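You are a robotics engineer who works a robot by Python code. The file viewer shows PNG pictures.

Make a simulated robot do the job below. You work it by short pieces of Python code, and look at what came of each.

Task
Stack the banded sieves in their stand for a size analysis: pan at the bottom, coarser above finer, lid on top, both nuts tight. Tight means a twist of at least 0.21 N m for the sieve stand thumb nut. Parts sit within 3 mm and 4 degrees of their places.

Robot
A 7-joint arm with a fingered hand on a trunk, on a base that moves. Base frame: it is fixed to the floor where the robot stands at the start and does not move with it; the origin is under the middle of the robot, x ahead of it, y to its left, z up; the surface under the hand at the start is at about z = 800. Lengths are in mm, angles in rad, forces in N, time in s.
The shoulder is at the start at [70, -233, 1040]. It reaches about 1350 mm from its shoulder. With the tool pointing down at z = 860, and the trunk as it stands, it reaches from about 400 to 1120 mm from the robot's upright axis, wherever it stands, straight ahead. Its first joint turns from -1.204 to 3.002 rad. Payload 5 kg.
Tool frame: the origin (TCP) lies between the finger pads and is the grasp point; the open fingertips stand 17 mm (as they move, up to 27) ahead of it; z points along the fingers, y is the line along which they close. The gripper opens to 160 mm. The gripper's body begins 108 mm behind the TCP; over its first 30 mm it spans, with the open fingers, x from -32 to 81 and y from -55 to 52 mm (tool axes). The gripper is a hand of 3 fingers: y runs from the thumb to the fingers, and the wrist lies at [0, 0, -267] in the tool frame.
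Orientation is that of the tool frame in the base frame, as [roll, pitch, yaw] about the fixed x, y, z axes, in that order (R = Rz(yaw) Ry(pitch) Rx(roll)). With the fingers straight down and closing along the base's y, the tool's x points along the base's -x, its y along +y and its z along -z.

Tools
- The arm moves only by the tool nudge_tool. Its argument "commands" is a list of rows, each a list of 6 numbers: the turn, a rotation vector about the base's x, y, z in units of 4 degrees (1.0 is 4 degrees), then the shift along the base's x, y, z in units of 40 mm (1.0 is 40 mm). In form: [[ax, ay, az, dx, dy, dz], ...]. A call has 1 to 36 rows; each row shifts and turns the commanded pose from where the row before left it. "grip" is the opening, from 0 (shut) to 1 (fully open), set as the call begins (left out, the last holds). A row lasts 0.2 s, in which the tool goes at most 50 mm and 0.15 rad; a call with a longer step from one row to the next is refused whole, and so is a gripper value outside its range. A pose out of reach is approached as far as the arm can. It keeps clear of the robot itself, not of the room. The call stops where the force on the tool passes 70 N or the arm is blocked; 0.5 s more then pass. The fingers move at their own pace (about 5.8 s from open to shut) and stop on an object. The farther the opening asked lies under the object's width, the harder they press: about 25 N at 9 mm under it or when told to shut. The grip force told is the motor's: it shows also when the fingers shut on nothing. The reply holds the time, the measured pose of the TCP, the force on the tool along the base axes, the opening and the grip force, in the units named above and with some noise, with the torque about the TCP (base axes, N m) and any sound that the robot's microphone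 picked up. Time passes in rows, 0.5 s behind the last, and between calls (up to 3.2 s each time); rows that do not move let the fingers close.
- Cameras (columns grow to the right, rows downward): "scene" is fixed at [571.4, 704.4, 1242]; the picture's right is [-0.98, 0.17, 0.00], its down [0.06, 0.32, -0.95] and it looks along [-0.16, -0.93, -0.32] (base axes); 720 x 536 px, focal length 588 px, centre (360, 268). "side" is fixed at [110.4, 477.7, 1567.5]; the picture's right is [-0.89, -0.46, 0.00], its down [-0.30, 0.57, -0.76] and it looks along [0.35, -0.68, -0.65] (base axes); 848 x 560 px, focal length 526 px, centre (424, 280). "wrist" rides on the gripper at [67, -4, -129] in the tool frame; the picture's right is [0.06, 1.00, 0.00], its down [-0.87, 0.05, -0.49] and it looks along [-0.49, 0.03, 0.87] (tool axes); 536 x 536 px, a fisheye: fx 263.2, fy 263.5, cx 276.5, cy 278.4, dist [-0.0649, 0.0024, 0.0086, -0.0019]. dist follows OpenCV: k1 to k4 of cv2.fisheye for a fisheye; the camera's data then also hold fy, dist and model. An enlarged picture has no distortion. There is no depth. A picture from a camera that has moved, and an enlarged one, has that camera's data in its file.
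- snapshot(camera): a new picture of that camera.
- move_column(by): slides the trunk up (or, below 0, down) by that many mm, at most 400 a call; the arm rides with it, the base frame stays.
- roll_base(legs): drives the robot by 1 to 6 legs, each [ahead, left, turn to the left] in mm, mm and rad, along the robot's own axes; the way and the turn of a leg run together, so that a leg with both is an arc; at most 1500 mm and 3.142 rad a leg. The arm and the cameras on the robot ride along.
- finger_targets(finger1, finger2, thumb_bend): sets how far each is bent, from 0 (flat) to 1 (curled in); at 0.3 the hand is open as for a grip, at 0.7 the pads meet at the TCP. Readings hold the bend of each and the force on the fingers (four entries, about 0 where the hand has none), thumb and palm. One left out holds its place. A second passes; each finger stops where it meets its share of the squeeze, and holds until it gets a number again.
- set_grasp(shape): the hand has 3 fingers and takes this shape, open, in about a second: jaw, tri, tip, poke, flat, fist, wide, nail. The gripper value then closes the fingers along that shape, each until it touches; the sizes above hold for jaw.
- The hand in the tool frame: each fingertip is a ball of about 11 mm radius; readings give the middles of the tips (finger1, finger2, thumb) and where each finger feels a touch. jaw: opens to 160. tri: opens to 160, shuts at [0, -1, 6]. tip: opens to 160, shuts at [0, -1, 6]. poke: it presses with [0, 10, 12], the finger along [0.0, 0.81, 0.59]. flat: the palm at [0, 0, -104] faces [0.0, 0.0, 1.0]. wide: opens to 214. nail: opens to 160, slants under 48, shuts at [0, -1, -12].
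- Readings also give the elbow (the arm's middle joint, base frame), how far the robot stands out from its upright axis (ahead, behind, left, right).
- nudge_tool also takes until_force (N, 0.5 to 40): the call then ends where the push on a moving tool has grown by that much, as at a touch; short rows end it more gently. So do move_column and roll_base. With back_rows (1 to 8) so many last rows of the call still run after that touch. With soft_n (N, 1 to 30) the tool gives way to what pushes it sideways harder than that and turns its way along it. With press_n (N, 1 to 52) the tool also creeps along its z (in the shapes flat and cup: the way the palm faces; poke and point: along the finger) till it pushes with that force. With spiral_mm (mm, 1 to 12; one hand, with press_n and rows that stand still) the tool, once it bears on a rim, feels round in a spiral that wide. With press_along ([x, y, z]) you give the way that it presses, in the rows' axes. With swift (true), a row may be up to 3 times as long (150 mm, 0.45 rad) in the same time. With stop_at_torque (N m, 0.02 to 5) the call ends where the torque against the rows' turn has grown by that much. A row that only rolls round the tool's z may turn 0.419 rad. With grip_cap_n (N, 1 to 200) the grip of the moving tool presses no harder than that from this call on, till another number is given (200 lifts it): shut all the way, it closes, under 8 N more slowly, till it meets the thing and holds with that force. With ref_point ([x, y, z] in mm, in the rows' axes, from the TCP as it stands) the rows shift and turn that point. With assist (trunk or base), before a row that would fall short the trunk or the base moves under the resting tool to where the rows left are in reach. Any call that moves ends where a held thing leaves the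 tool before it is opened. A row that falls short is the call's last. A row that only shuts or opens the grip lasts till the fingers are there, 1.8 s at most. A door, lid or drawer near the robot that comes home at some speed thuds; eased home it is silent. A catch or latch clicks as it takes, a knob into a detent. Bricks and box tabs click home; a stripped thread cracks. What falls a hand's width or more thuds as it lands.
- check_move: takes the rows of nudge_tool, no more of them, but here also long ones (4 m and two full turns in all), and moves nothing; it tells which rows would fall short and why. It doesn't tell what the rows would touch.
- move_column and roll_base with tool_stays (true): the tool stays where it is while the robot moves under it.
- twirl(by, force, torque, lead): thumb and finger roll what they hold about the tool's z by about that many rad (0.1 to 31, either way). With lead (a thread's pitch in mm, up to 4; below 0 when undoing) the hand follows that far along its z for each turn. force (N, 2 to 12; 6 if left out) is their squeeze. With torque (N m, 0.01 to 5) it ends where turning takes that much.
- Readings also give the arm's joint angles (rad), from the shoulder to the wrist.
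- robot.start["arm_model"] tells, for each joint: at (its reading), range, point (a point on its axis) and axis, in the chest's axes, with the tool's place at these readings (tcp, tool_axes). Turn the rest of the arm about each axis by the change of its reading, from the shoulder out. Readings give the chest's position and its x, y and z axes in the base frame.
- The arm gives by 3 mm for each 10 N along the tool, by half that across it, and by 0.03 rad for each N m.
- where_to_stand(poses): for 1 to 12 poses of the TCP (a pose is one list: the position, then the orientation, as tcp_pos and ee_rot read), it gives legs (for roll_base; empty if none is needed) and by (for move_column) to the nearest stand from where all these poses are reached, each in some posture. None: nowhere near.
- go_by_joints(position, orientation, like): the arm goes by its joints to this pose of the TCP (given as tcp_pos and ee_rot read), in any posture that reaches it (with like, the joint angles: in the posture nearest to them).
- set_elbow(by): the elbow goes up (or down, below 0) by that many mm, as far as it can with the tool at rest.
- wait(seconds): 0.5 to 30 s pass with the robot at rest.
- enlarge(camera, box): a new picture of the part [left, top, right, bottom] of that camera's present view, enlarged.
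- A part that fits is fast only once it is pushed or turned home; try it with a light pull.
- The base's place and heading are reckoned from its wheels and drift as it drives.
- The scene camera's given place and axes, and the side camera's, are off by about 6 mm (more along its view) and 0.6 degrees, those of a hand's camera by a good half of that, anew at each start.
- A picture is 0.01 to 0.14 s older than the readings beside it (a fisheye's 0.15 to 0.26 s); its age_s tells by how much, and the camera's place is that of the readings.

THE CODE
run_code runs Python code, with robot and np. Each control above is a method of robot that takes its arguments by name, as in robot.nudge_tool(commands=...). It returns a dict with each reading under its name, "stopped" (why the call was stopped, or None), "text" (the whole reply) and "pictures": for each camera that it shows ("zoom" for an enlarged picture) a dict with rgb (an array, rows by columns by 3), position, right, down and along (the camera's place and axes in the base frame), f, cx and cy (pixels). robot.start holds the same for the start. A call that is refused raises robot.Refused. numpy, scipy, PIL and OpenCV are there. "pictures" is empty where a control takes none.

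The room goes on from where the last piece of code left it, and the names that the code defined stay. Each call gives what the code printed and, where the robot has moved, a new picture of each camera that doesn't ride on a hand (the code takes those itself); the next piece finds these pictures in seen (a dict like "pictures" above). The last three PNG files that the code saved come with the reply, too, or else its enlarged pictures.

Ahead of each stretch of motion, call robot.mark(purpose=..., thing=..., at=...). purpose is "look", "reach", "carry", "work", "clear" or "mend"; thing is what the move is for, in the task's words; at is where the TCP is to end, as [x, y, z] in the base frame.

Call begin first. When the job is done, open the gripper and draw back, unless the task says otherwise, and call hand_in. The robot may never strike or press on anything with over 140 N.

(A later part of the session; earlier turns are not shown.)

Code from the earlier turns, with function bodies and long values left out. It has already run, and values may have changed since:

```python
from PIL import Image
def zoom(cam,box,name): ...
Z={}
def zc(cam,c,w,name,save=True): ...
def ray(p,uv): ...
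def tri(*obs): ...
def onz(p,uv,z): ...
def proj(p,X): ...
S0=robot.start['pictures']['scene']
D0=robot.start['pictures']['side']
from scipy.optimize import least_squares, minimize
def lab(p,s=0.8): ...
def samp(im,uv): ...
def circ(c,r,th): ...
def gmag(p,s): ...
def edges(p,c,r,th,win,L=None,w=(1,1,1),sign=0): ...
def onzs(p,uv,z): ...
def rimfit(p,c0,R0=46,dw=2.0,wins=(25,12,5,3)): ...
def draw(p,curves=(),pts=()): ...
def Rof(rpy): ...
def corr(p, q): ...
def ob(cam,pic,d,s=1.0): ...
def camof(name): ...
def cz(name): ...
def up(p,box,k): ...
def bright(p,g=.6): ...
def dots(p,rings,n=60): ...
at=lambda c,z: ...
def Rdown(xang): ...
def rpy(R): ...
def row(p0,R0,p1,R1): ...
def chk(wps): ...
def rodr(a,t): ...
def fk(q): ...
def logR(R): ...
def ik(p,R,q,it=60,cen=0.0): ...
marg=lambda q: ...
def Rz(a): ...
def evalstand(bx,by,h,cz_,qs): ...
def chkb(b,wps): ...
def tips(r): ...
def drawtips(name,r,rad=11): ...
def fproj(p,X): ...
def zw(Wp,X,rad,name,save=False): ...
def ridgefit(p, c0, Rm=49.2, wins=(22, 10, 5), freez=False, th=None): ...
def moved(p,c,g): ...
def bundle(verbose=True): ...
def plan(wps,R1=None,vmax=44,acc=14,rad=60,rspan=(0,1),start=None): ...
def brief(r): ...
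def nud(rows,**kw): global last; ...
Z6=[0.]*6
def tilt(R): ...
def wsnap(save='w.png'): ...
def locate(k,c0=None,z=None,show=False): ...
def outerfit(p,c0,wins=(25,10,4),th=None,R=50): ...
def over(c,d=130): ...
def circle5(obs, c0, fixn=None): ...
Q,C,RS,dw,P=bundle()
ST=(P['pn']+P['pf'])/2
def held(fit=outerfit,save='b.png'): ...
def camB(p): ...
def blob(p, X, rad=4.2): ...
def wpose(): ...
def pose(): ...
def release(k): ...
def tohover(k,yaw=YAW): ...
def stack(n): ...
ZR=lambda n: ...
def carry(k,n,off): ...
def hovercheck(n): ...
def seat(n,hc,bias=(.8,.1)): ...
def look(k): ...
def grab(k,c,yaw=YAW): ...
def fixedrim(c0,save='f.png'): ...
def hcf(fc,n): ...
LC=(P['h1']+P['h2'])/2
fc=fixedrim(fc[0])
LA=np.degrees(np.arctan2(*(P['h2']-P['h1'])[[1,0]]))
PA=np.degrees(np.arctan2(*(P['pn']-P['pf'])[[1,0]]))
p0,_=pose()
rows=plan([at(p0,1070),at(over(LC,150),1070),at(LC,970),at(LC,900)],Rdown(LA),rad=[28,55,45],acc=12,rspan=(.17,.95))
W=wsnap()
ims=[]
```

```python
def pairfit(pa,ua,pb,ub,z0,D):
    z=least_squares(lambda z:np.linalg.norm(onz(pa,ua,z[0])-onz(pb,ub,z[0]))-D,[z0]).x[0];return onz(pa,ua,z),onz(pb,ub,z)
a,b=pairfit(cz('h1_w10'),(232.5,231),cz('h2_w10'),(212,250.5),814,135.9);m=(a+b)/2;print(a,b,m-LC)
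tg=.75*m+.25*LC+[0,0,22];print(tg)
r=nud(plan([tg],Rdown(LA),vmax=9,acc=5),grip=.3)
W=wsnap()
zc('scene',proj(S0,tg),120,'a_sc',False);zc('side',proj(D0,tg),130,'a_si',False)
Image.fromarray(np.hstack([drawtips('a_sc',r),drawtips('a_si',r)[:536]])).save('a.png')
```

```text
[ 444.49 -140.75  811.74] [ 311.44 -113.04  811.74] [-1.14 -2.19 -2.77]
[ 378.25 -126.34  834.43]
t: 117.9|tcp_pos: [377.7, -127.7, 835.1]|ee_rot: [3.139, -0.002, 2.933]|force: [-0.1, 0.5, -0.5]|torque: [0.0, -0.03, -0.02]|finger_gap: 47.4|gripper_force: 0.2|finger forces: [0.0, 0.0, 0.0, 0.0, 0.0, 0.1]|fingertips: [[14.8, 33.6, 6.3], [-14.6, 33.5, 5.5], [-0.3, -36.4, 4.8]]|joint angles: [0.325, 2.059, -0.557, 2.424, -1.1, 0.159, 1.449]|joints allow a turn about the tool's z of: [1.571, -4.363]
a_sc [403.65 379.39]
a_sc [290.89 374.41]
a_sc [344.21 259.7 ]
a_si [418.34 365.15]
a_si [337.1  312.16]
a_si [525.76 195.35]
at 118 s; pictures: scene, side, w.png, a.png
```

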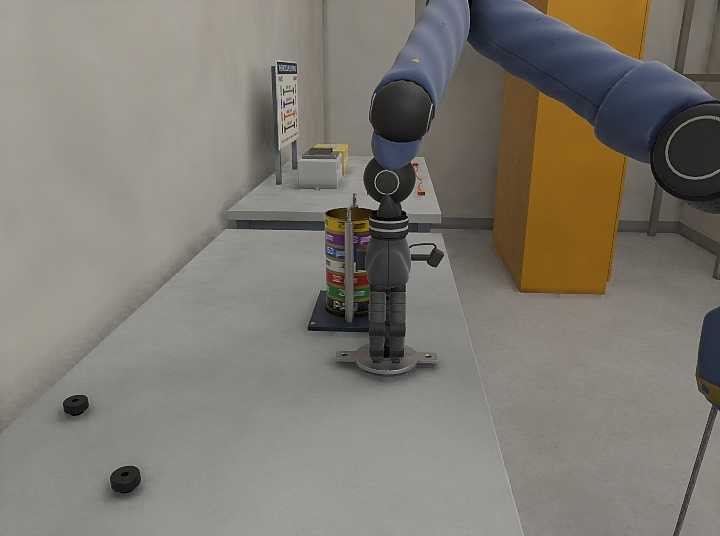

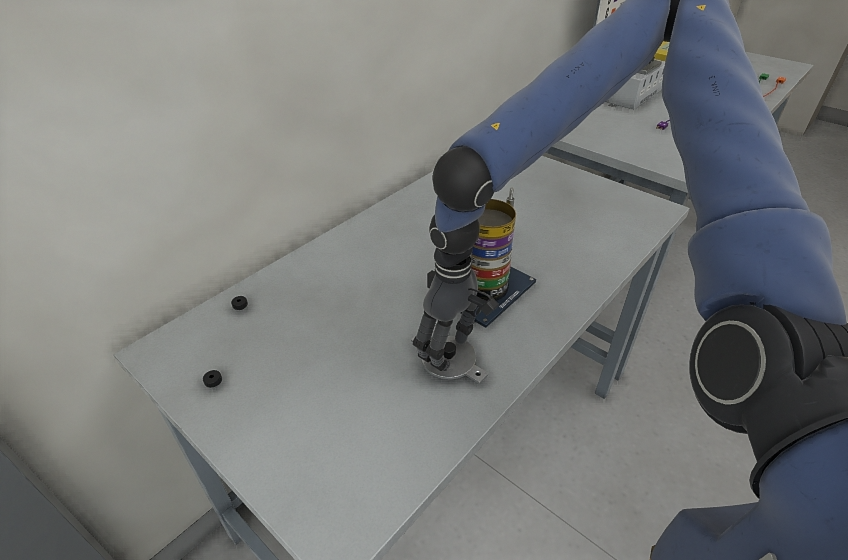

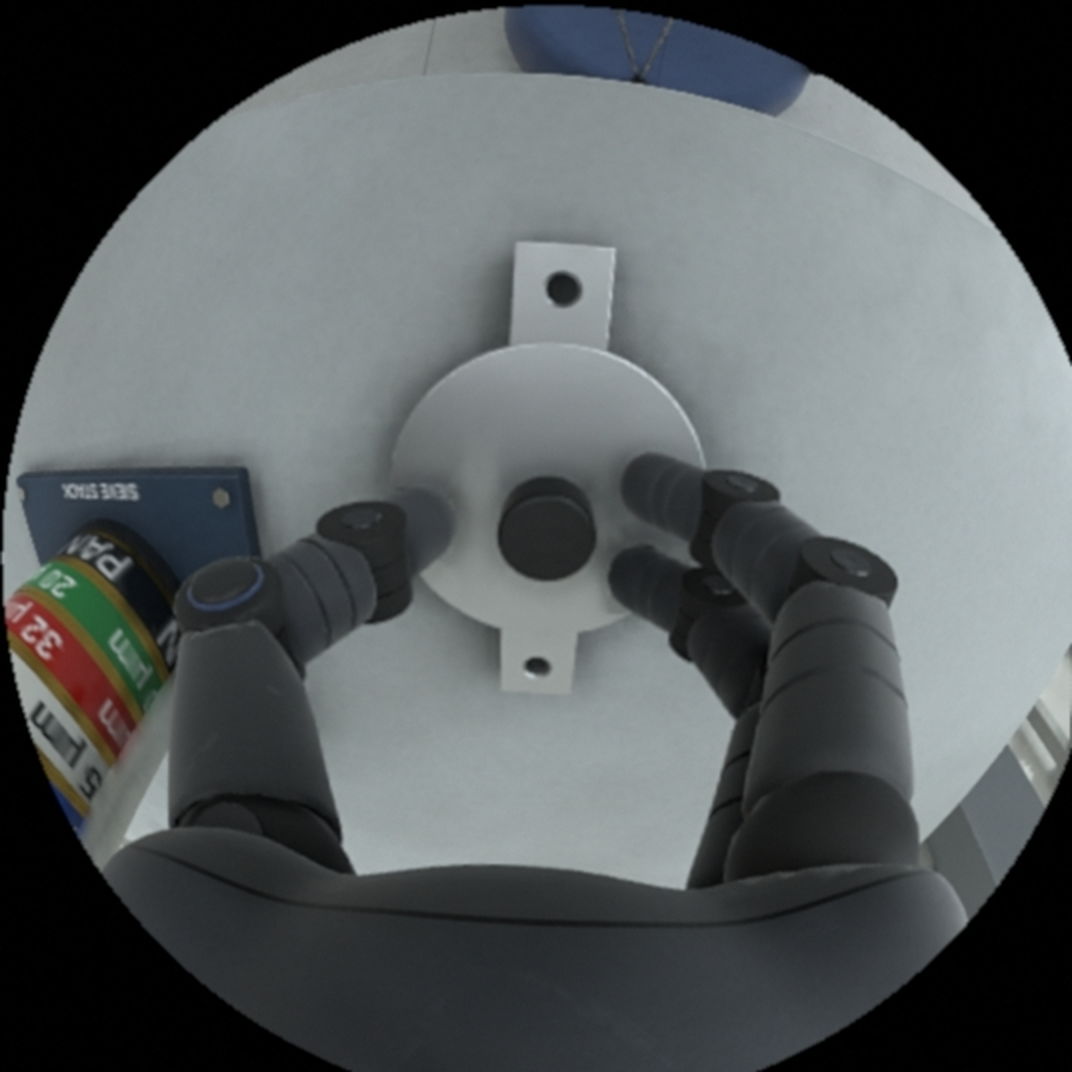

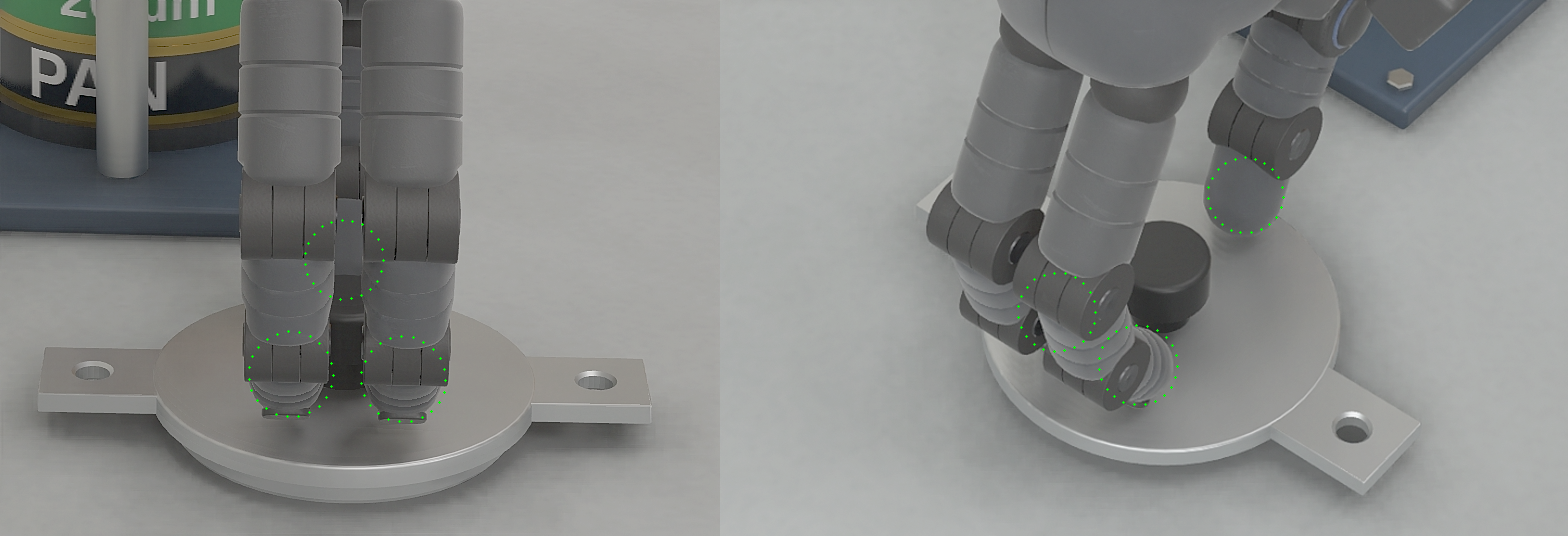

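```python
r=nud([Z6],grip=.02,grip_cap_n=18)
def lidviews(tag,extra=()):
    W=wsnap();p0,R0=pose();ims=[]
    for n,x in(('hA',68),('hB',-68)):
        X=p0+R0@(LOFF+[x,0,0]);zw(W,X,16,n+'_w'+tag);p=cz(n+'_w'+tag);print(n,proj(p,X));ims.append(dots(bright(p,.8),[(X,5.6)]+list(extra),30))
    Image.fromarray(np.hstack(ims)).save('b.png')
LOFF=np.array([0,1,22.5]);lidviews('11')
zc('scene',proj(S0,tg),120,'a_sc',False);zc('side',proj(D0,tg),130,'a_si',False)
Image.fromarray(np.hstack([bright(Z['a_sc'])['rgb'],bright(Z['a_si'])['rgb'][:536]])).save('a.png')
```

```text
t: 120.3|tcp_pos: [377.8, -127.6, 834.9]|ee_rot: [3.137, -0.002, 2.933]|force: [-0.2, 0.1, 0.3]|mean force: [0.17, -0.13, -0.02]|torque: [0.05, -0.01, 0.02]|finger_gap: 18.5|gripper_force: 17.8|finger forces: [7.3, 7.4, 0.0, 0.0, 15.2, 0.0]|fingertips: [[14.7, 20.1, 6.7], [-15.6, 19.8, 5.5], [-0.6, -18.4, 4.4]]|touch: [[8.1, 14.3, 5.5], [-8.7, 13.5, 6.4], [0.9, -9.2, 4.9]]|joint angles: [0.325, 2.059, -0.559, 2.424, -1.1, 0.157, 1.447]|joints allow a turn about the tool's z of: [1.571, -4.363]
hA [229.31 270.88]
hB [240.29 246.71]
at 120 s; pictures: scene, side, w.png, b.png, a.png
```

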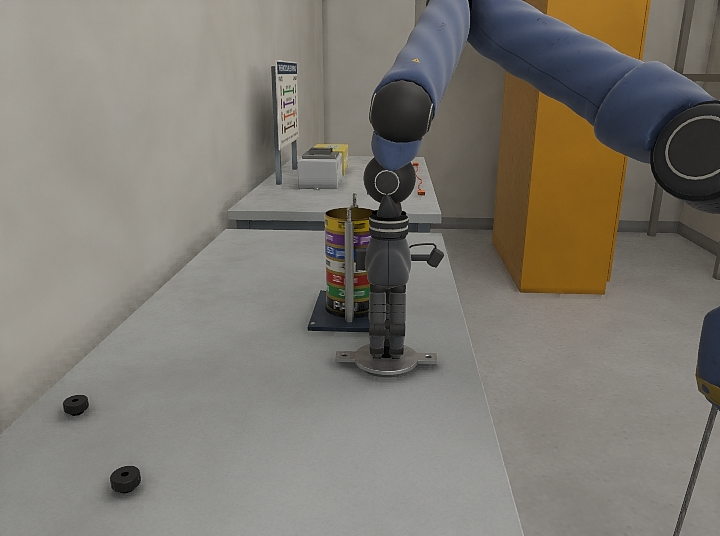

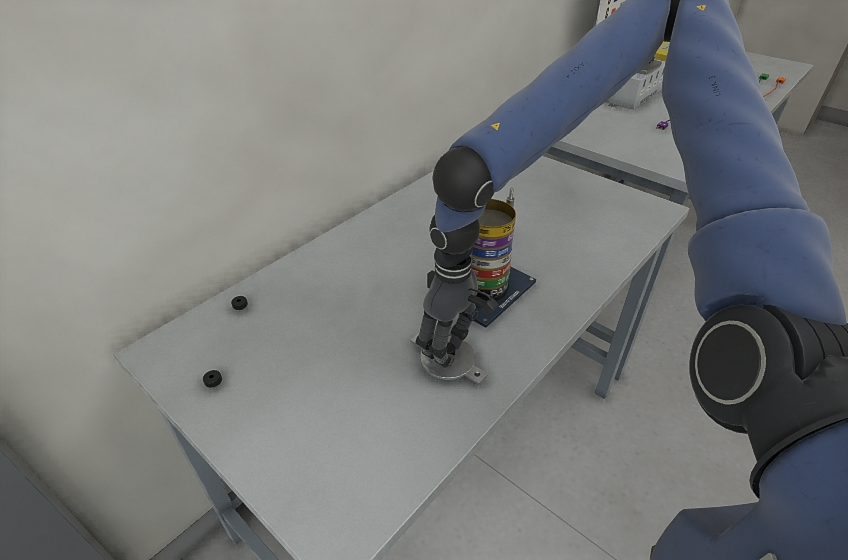

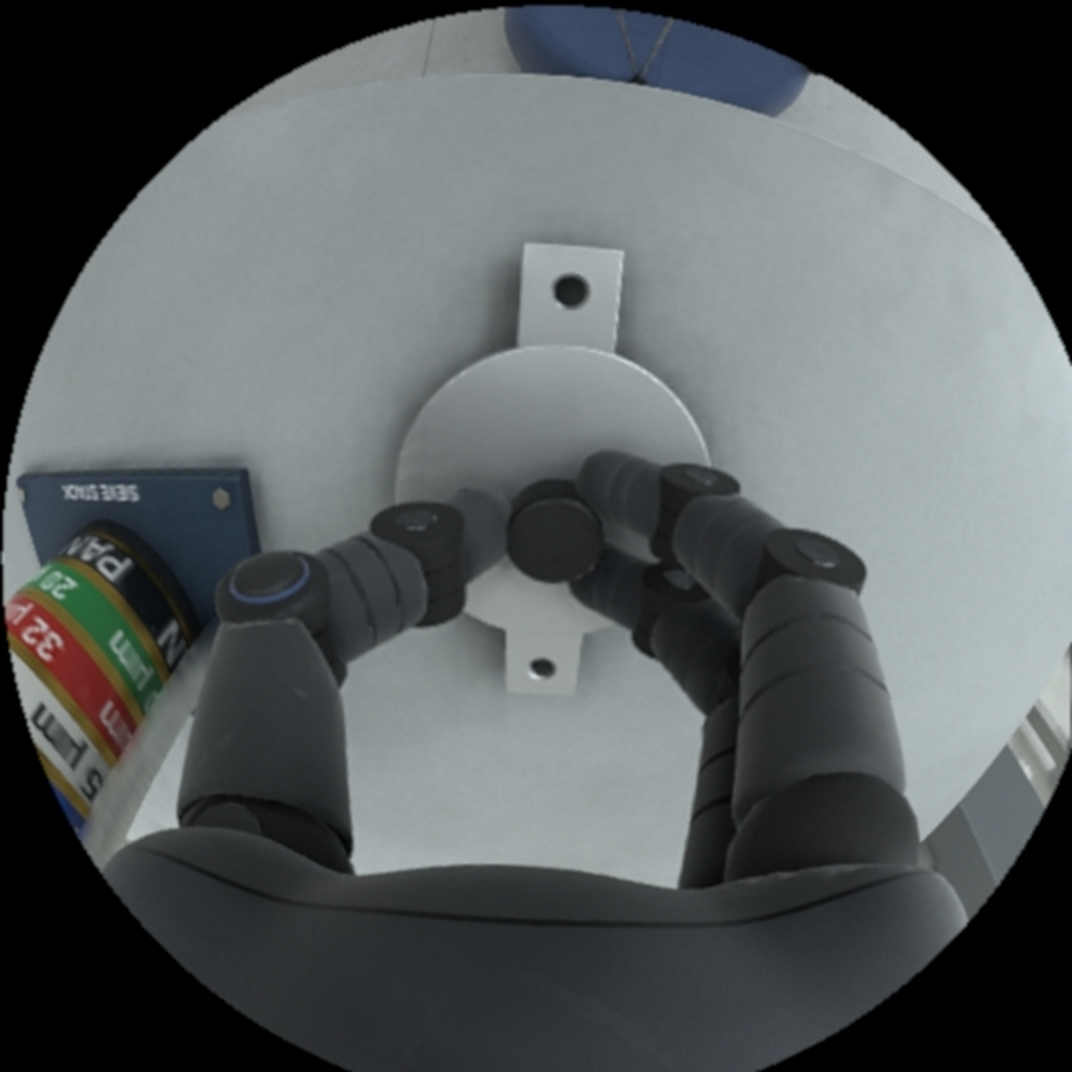

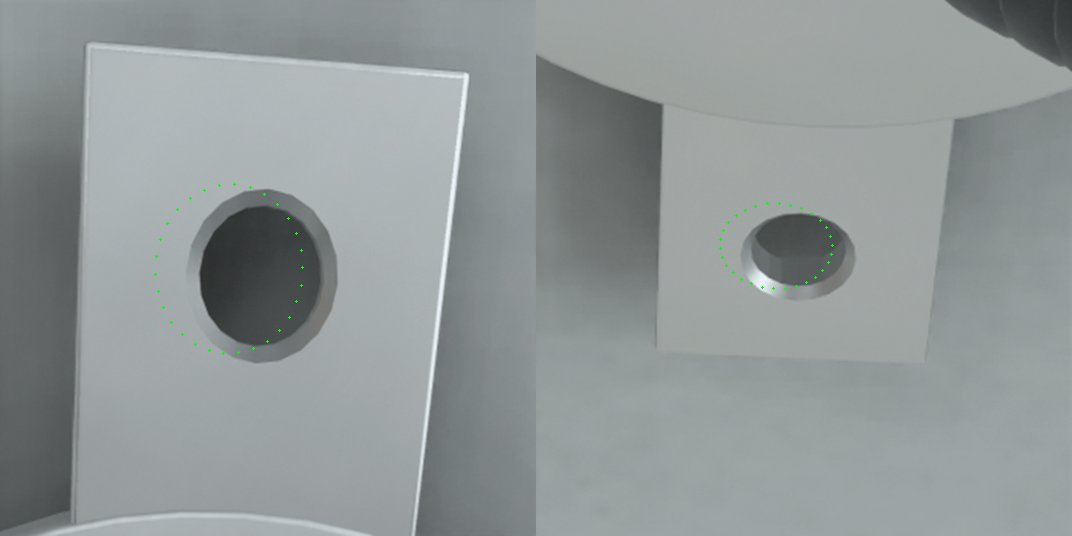

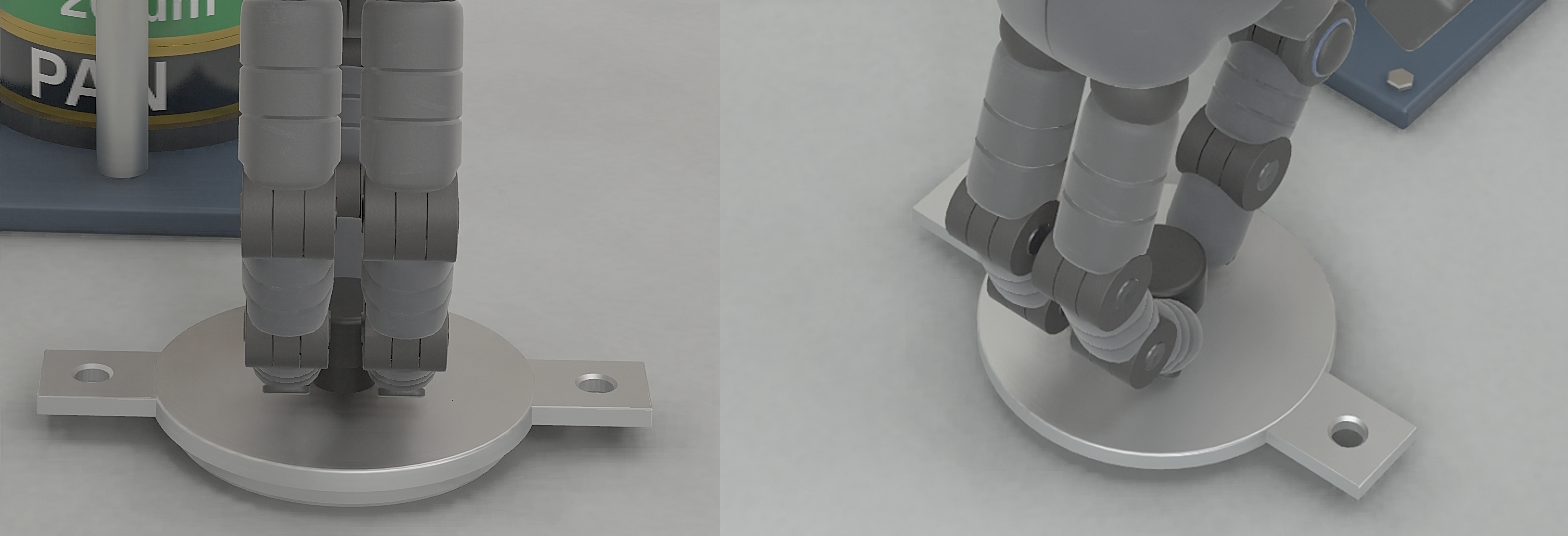

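```python
p0,R0=wpose()
a,b=pairfit(cz('hA_w11'),(262.5,275.5),cz('hB_w11'),(798.5-536,256),813,135.9)
LOFF=R0.T@((a+b)/2-p0);d=R0.T@(a-b);print(LOFF,np.degrees(np.arctan2(d[1],d[0])),'tool tilt',tilt(R0))
dyaw=np.radians(PA+180)-np.arctan2(*(a-b)[[1,0]]);Rg=Rz(dyaw)@R0;print(np.degrees(dyaw))
tg=at(ST,1024.5+5+6)-Rg@LOFF
robot.mark(purpose='carry',thing='lid',at=list(at(tg,1006.5+LOFF[2])))
p0,_=pose()
rows=plan([at(p0,1088),at(tg,1088),tg],Rg,rad=[55,22],acc=9,vmax=40,rspan=(.05,.85))
t=robot.check_move(commands=rows)['text'].split('\n')[0];print(len(rows),t);assert t.startswith('every')
r=nud(rows+[Z6]);lidviews('12',[(P['pf'],3),(P['pn'],3)])
def sideviews(X=None,w=100):
    X=at(ST,1028) if X is None else X
    zc('scene',proj(corr(S0,Q[0]),X),w,'a_sc',False);zc('side',proj(corr(D0,Q[1]),X),w*1.2,'a_si',False)
    Image.fromarray(np.hstack([bright(Z['a_sc'],.75)['rgb'],bright(Z['a_si'],.75)['rgb'][:536]])).save('a.png')
sideviews()
```

```text
[ 0.06  4.34 21.03] 0.13726800471421813 tool tilt [0.1  0.04]
88.5849195836447
18 every row is in reach
t: 124.5|tcp_pos: [403.0, -345.4, 1056.4]|ee_rot: [3.141, 0.005, -1.809]|force: [0.1, -0.4, -1.7]|torque: [0.03, -0.04, 0.01]|finger_gap: 18.5|gripper_force: 17.7|finger forces: [7.3, 7.3, 0.0, 0.0, 14.8, 0.1]|fingertips: [[14.7, 20.1, 6.7], [-15.6, 19.8, 5.5], [-0.6, -18.4, 4.4]]|touch: [[9.1, 14.4, 5.6], [-8.5, 13.8, 5.4], [0.0, -9.1, 5.1]]|joint angles: [0.593, 2.428, -0.74, 2.065, -1.248, 0.609, -0.728]|joints allow a turn about the tool's z of: [3.665, -2.269]
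hA [231.31 275.91]
hB [239.42 243.98]
at 124 s; pictures: scene, side, w.png, b.png, a.png
```

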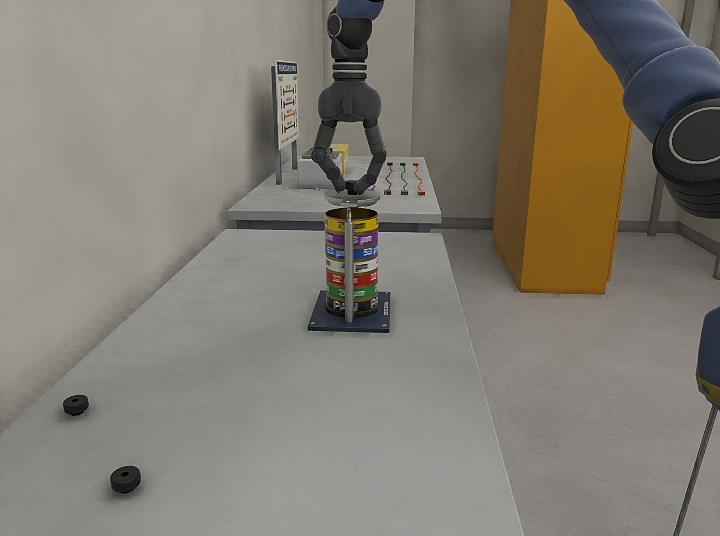

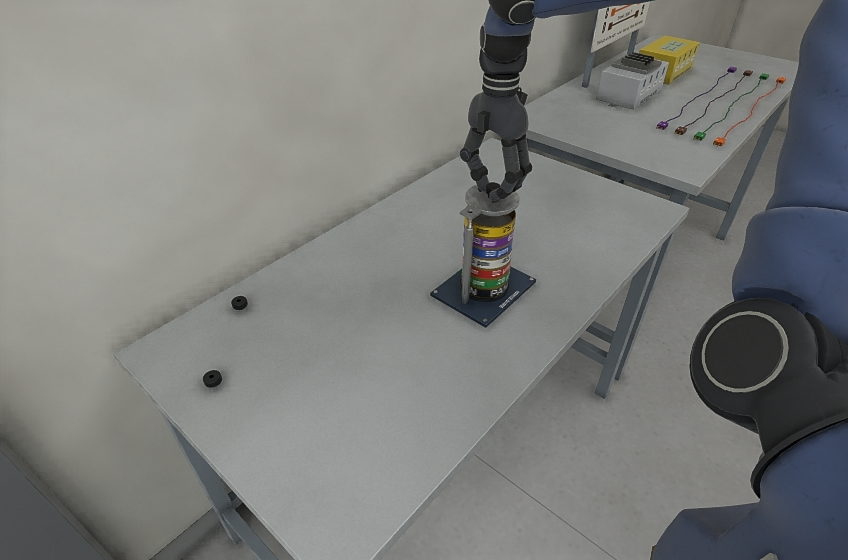

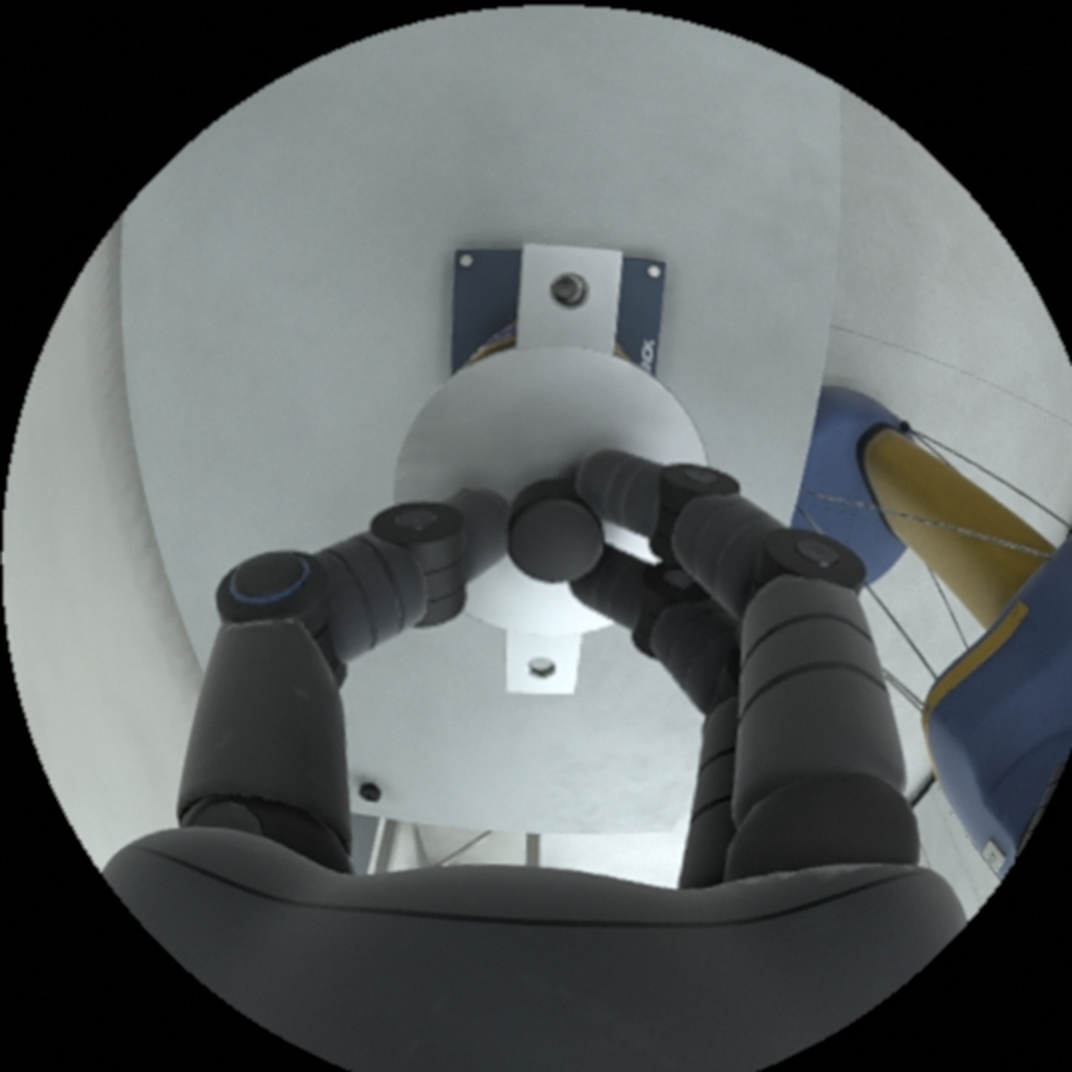

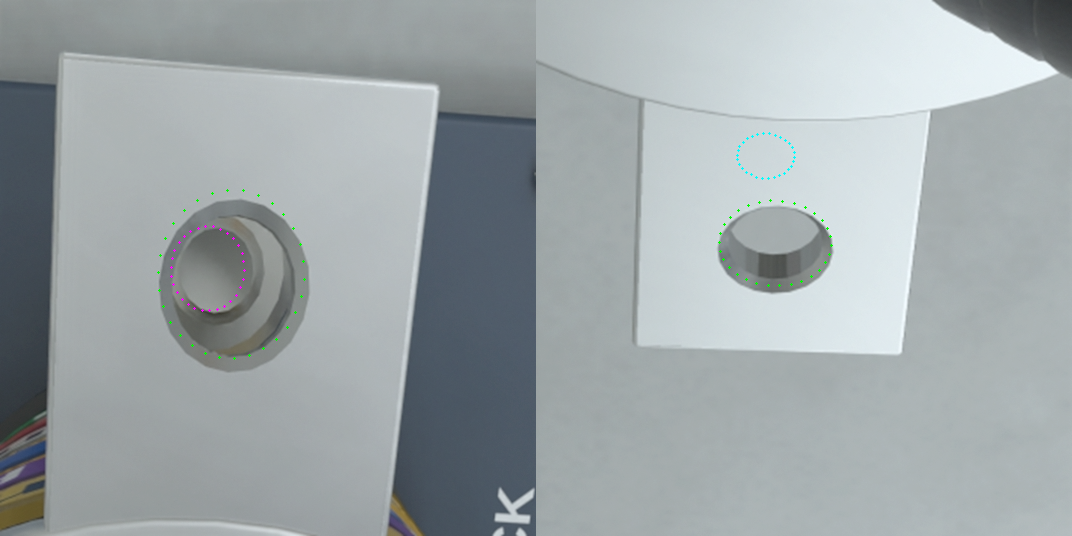

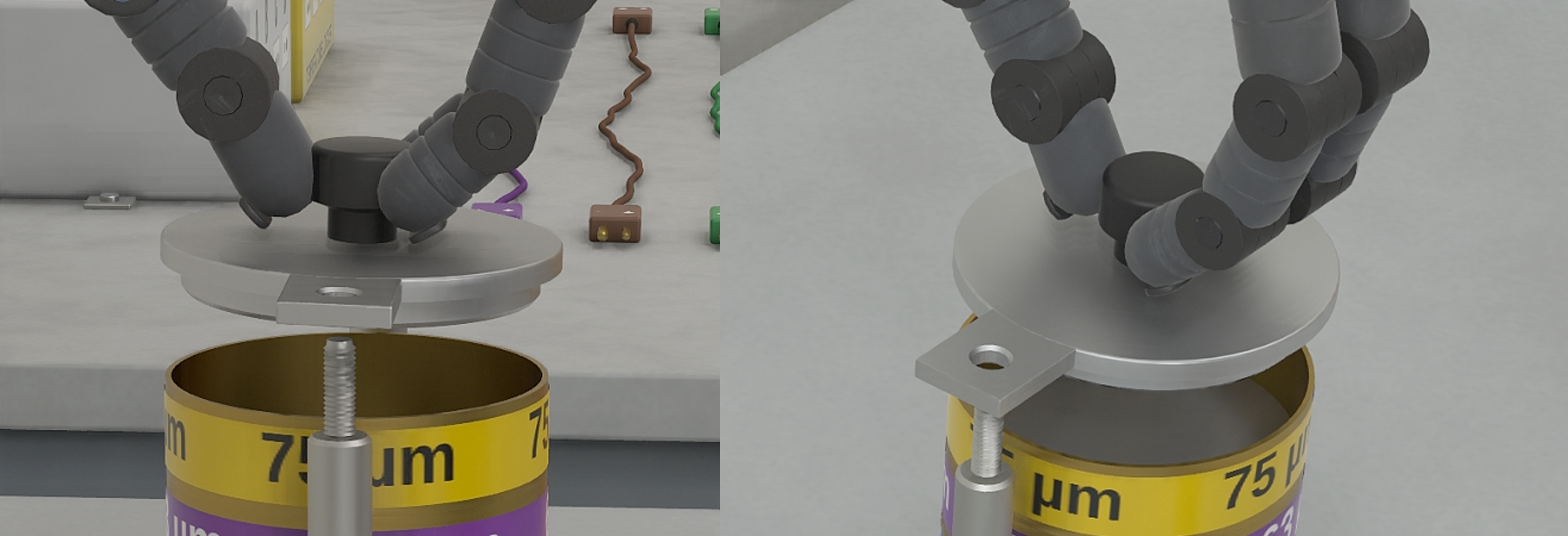

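```python
a,b=pairfit(cz('hA_w12'),(234.5,285.5),cz('hB_w12'),(775-536,249),1035,135.9)
s_=onz(cz('hA_w12'),(213.5,268.5),1024.5)
print('wrist: far hole',a,'stud',s_,'d',a-s_,'model',a-P['pf'],'near',b-P['pn'])
hn=tri((cz('a_sc'),(340,291)),(cz('a_si'),(271,357)));print('fixed near hole',hn,hn[0]-P['pn'],'stud proj',proj(cz('a_sc'),P['pn']))
W=wsnap(None)
for n in('b1','b2'):
    zw(W,P[n],20,'tmp_w');p=cz('tmp_w');print(n,onz(p,blob(p,P[n],3.5),P[n][2])-P[n])
m=(a+b)/2
Image.fromarray(np.hstack([dots(bright(cz(n),.75),[(at(m,hn[0][2]),51)],80)[:536] for n in('a_sc','a_si')])).save('a.png')
```

```text
wrist: far hole [ 382.37 -409.1  1036.53] stud [ 383.58 -410.41 1024.5 ] d [-1.2   1.31 12.03] model [-1.67  1.34 12.08] near [-0.86  2.05 12.06]
fixed near hole (array([ 415.25, -277.6 , 1036.78]), [0.0, 0.0]) [-0.2   1.52 12.32] stud proj [338.35 339.43]
b1 [-0.63  0.53  0.  ]
b2 [-0.37  0.08  0.  ]
at 124 s; pictures: a.png
```

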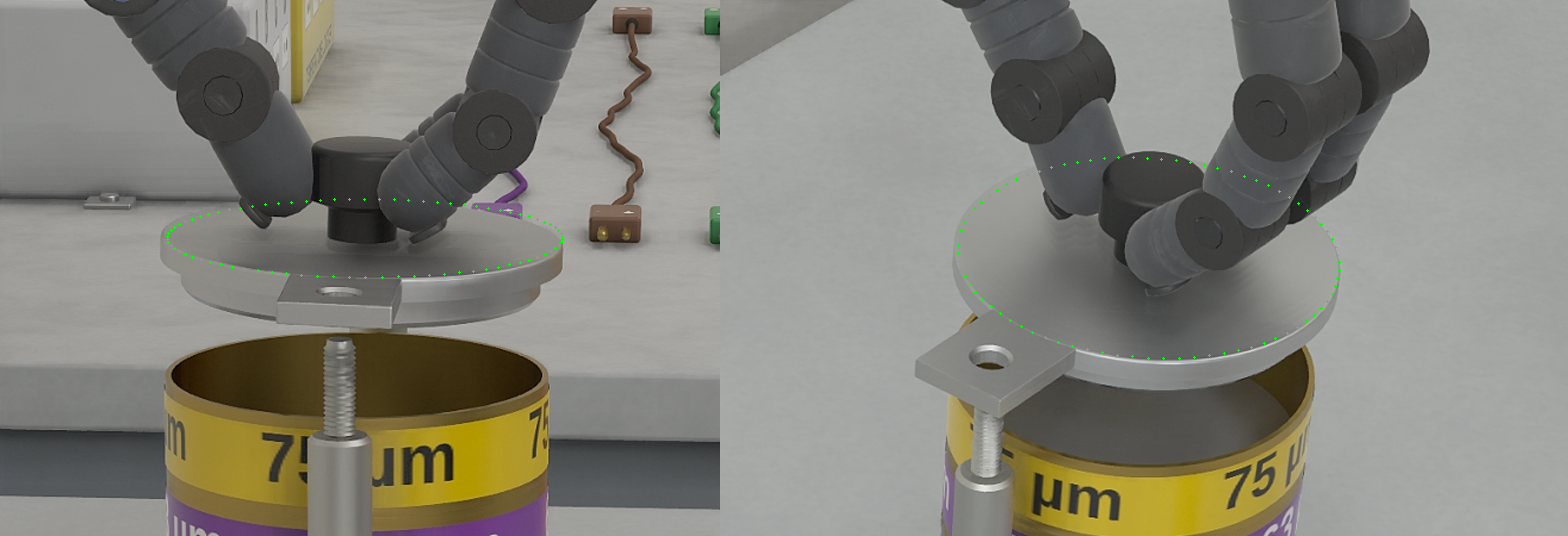

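```python
def mm(dx,dy,dz,rz=0,rx=0,ry=0): return [rx/4,ry/4,rz/4,dx/40,dy/40,dz/40]
r=nud([mm(.3,-.65,-2.3,.2)]*2+[Z6]);lidviews('13',[(P['pf'],3),(P['pn'],3)]);sideviews()
```

```text
t: 125.4|tcp_pos: [404.2, -346.9, 1052.6]|ee_rot: [3.142, 0.006, -1.799]|force: [0.3, -0.3, -3.3]|torque: [0.01, -0.01, 0.02]|finger_gap: 18.5|gripper_force: 18.0|finger forces: [7.2, 7.3, 0.0, 0.0, 14.9, 0.1]|fingertips: [[14.7, 20.1, 6.7], [-15.6, 19.8, 5.5], [-0.6, -18.4, 4.4]]|touch: [[10.6, 15.1, 5.2], [-9.1, 13.7, 6.5], [0.7, -9.4, 5.4]]|joint angles: [0.595, 2.424, -0.747, 2.066, -1.244, 0.602, -0.735]|joints allow a turn about the tool's z of: [3.665, -2.269]
hA [230.49 277.58]
hB [237.64 246.33]
at 125 s; pictures: scene, side, w.png, b.png, a.png
```

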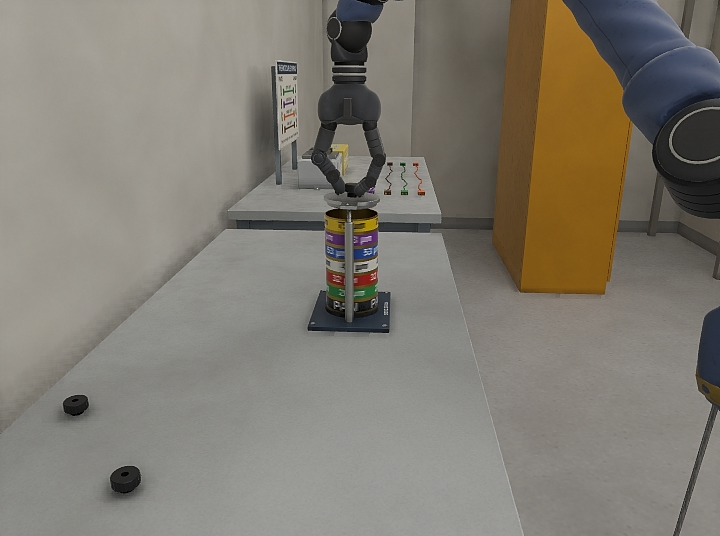

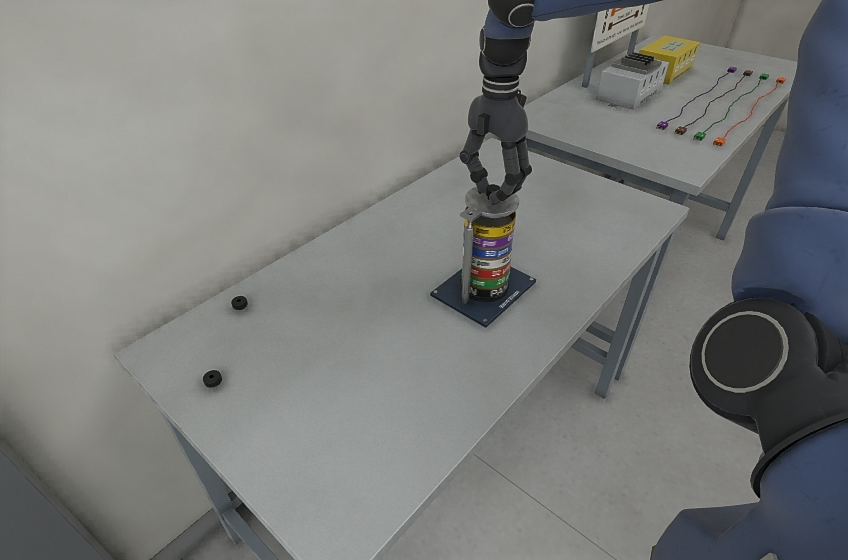

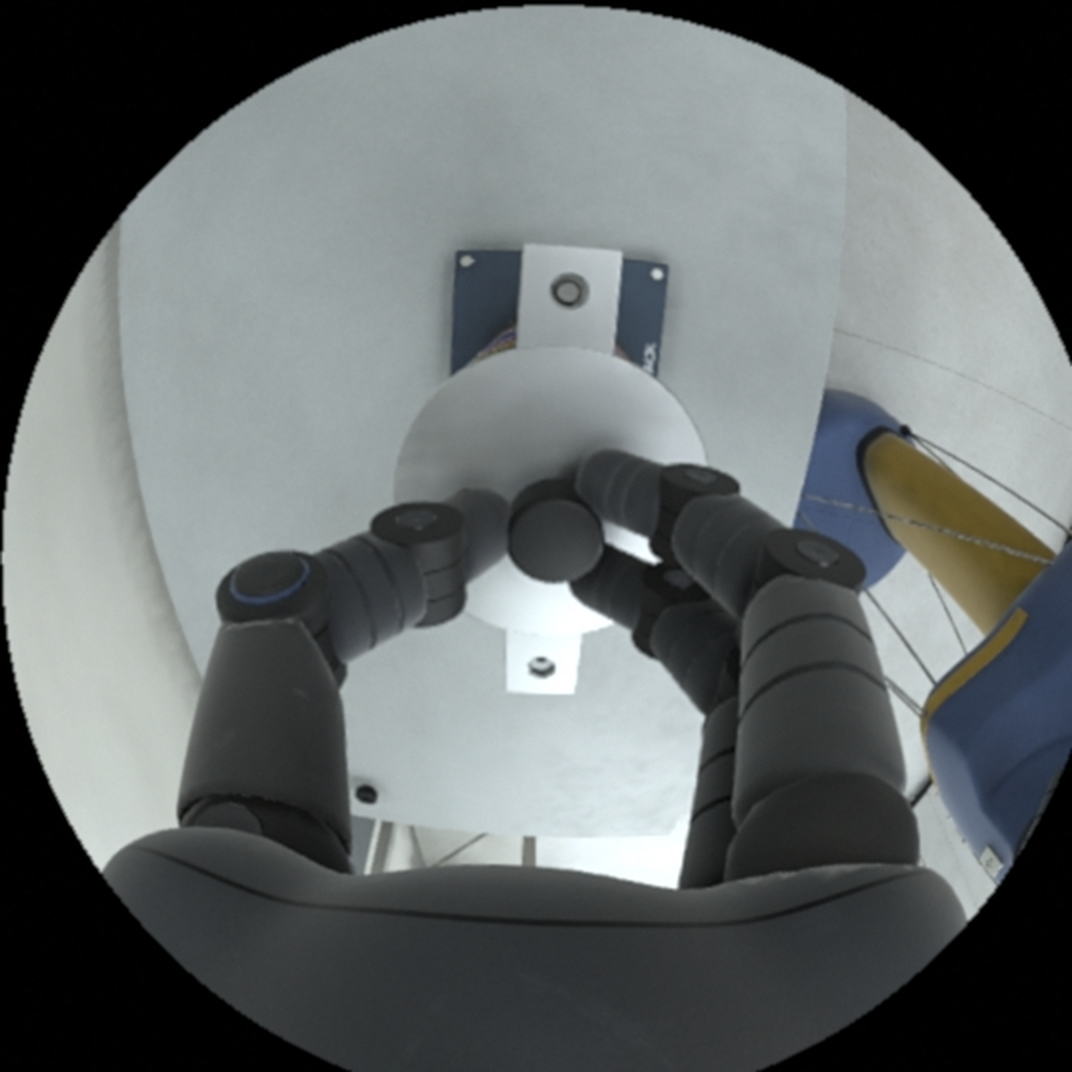

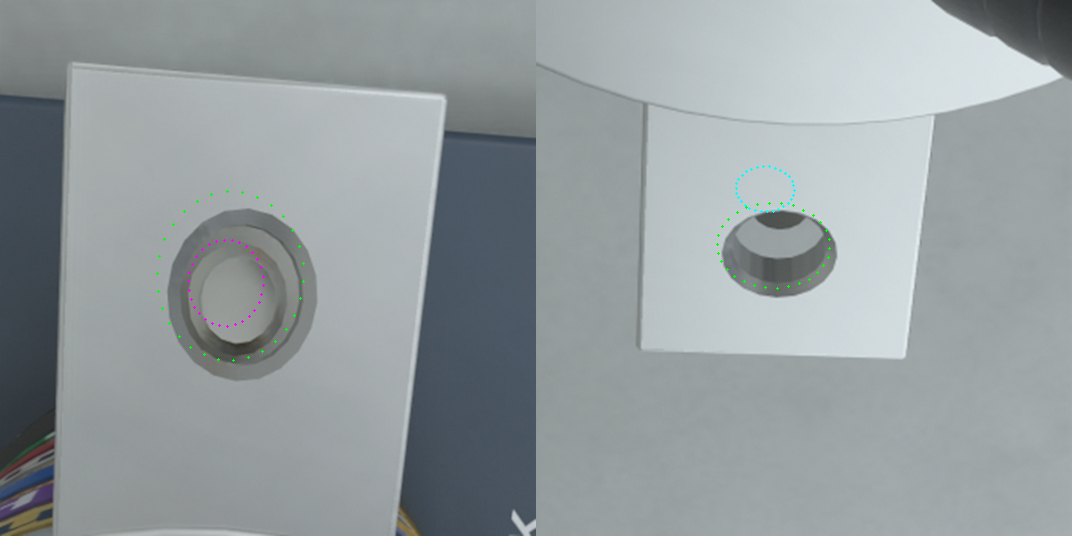

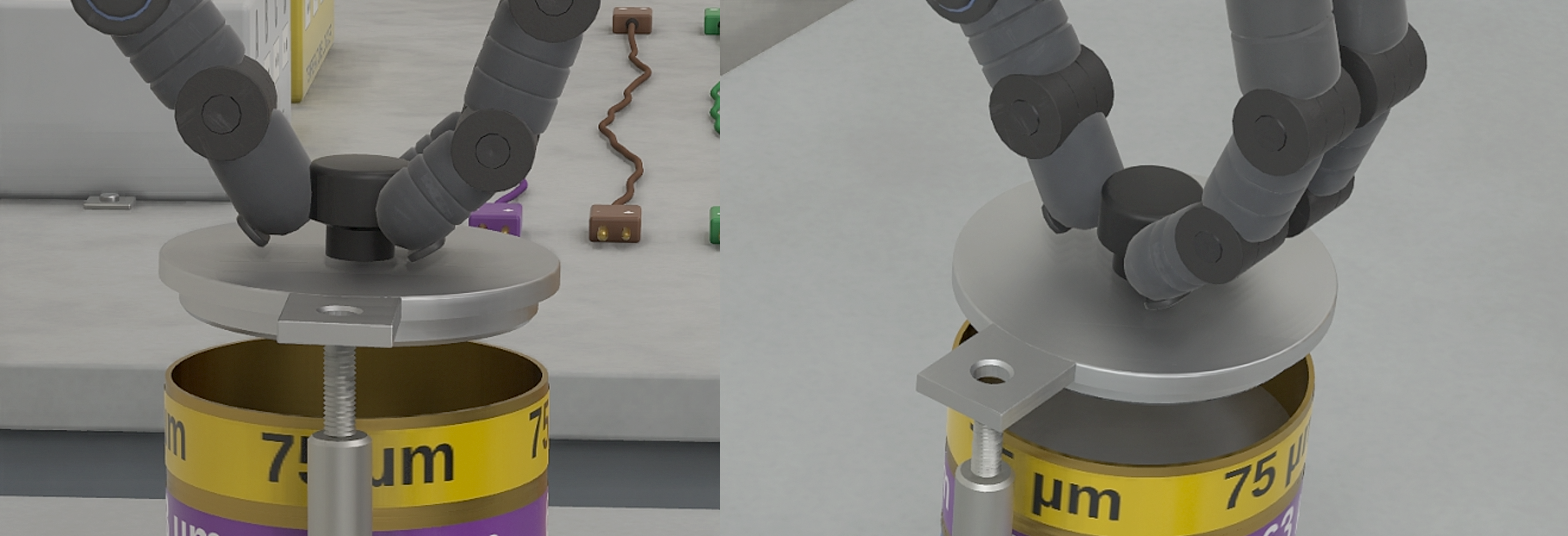

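```python
r=nud([mm(.1,.05,-1.5)]*3+[mm(0,0,-3,0,0,.06)]*9,until_force=6)
lidviews('14',[(P['pf'],3),(P['pn'],3)]);sideviews(at(ST,1015))
```

```text
t: 128.5|tcp_pos: [404.3, -347.7, 1027.2]|ee_rot: [3.142, 0.006, -1.799]|force: [0.7, 0.5, -0.9]|torque: [-0.02, 0.01, -0.02]|finger_gap: 19.4|gripper_force: 17.8|finger forces: [8.7, 8.4, 0.1, 0.0, 16.8, 0.0]|fingertips: [[14.7, 20.1, 6.7], [-15.1, 20.4, 4.6], [-0.6, -18.4, 4.4]]|touch: [[9.8, 14.1, 5.8], [-9.7, 14.1, 5.2], [0.3, -8.7, 5.2]]|joint angles: [0.607, 2.398, -0.784, 2.084, -1.223, 0.56, -0.717]|joints allow a turn about the tool's z of: [3.665, -2.269]|stopped in row 12: the force on the tool changed by as much as was asked; the commanded pose now lies on the row's line, as far along as the tool got
hA [226.77 275.31]
hB [237.64 245.22]
at 128 s; pictures: scene, side, w.png, b.png, a.png
```

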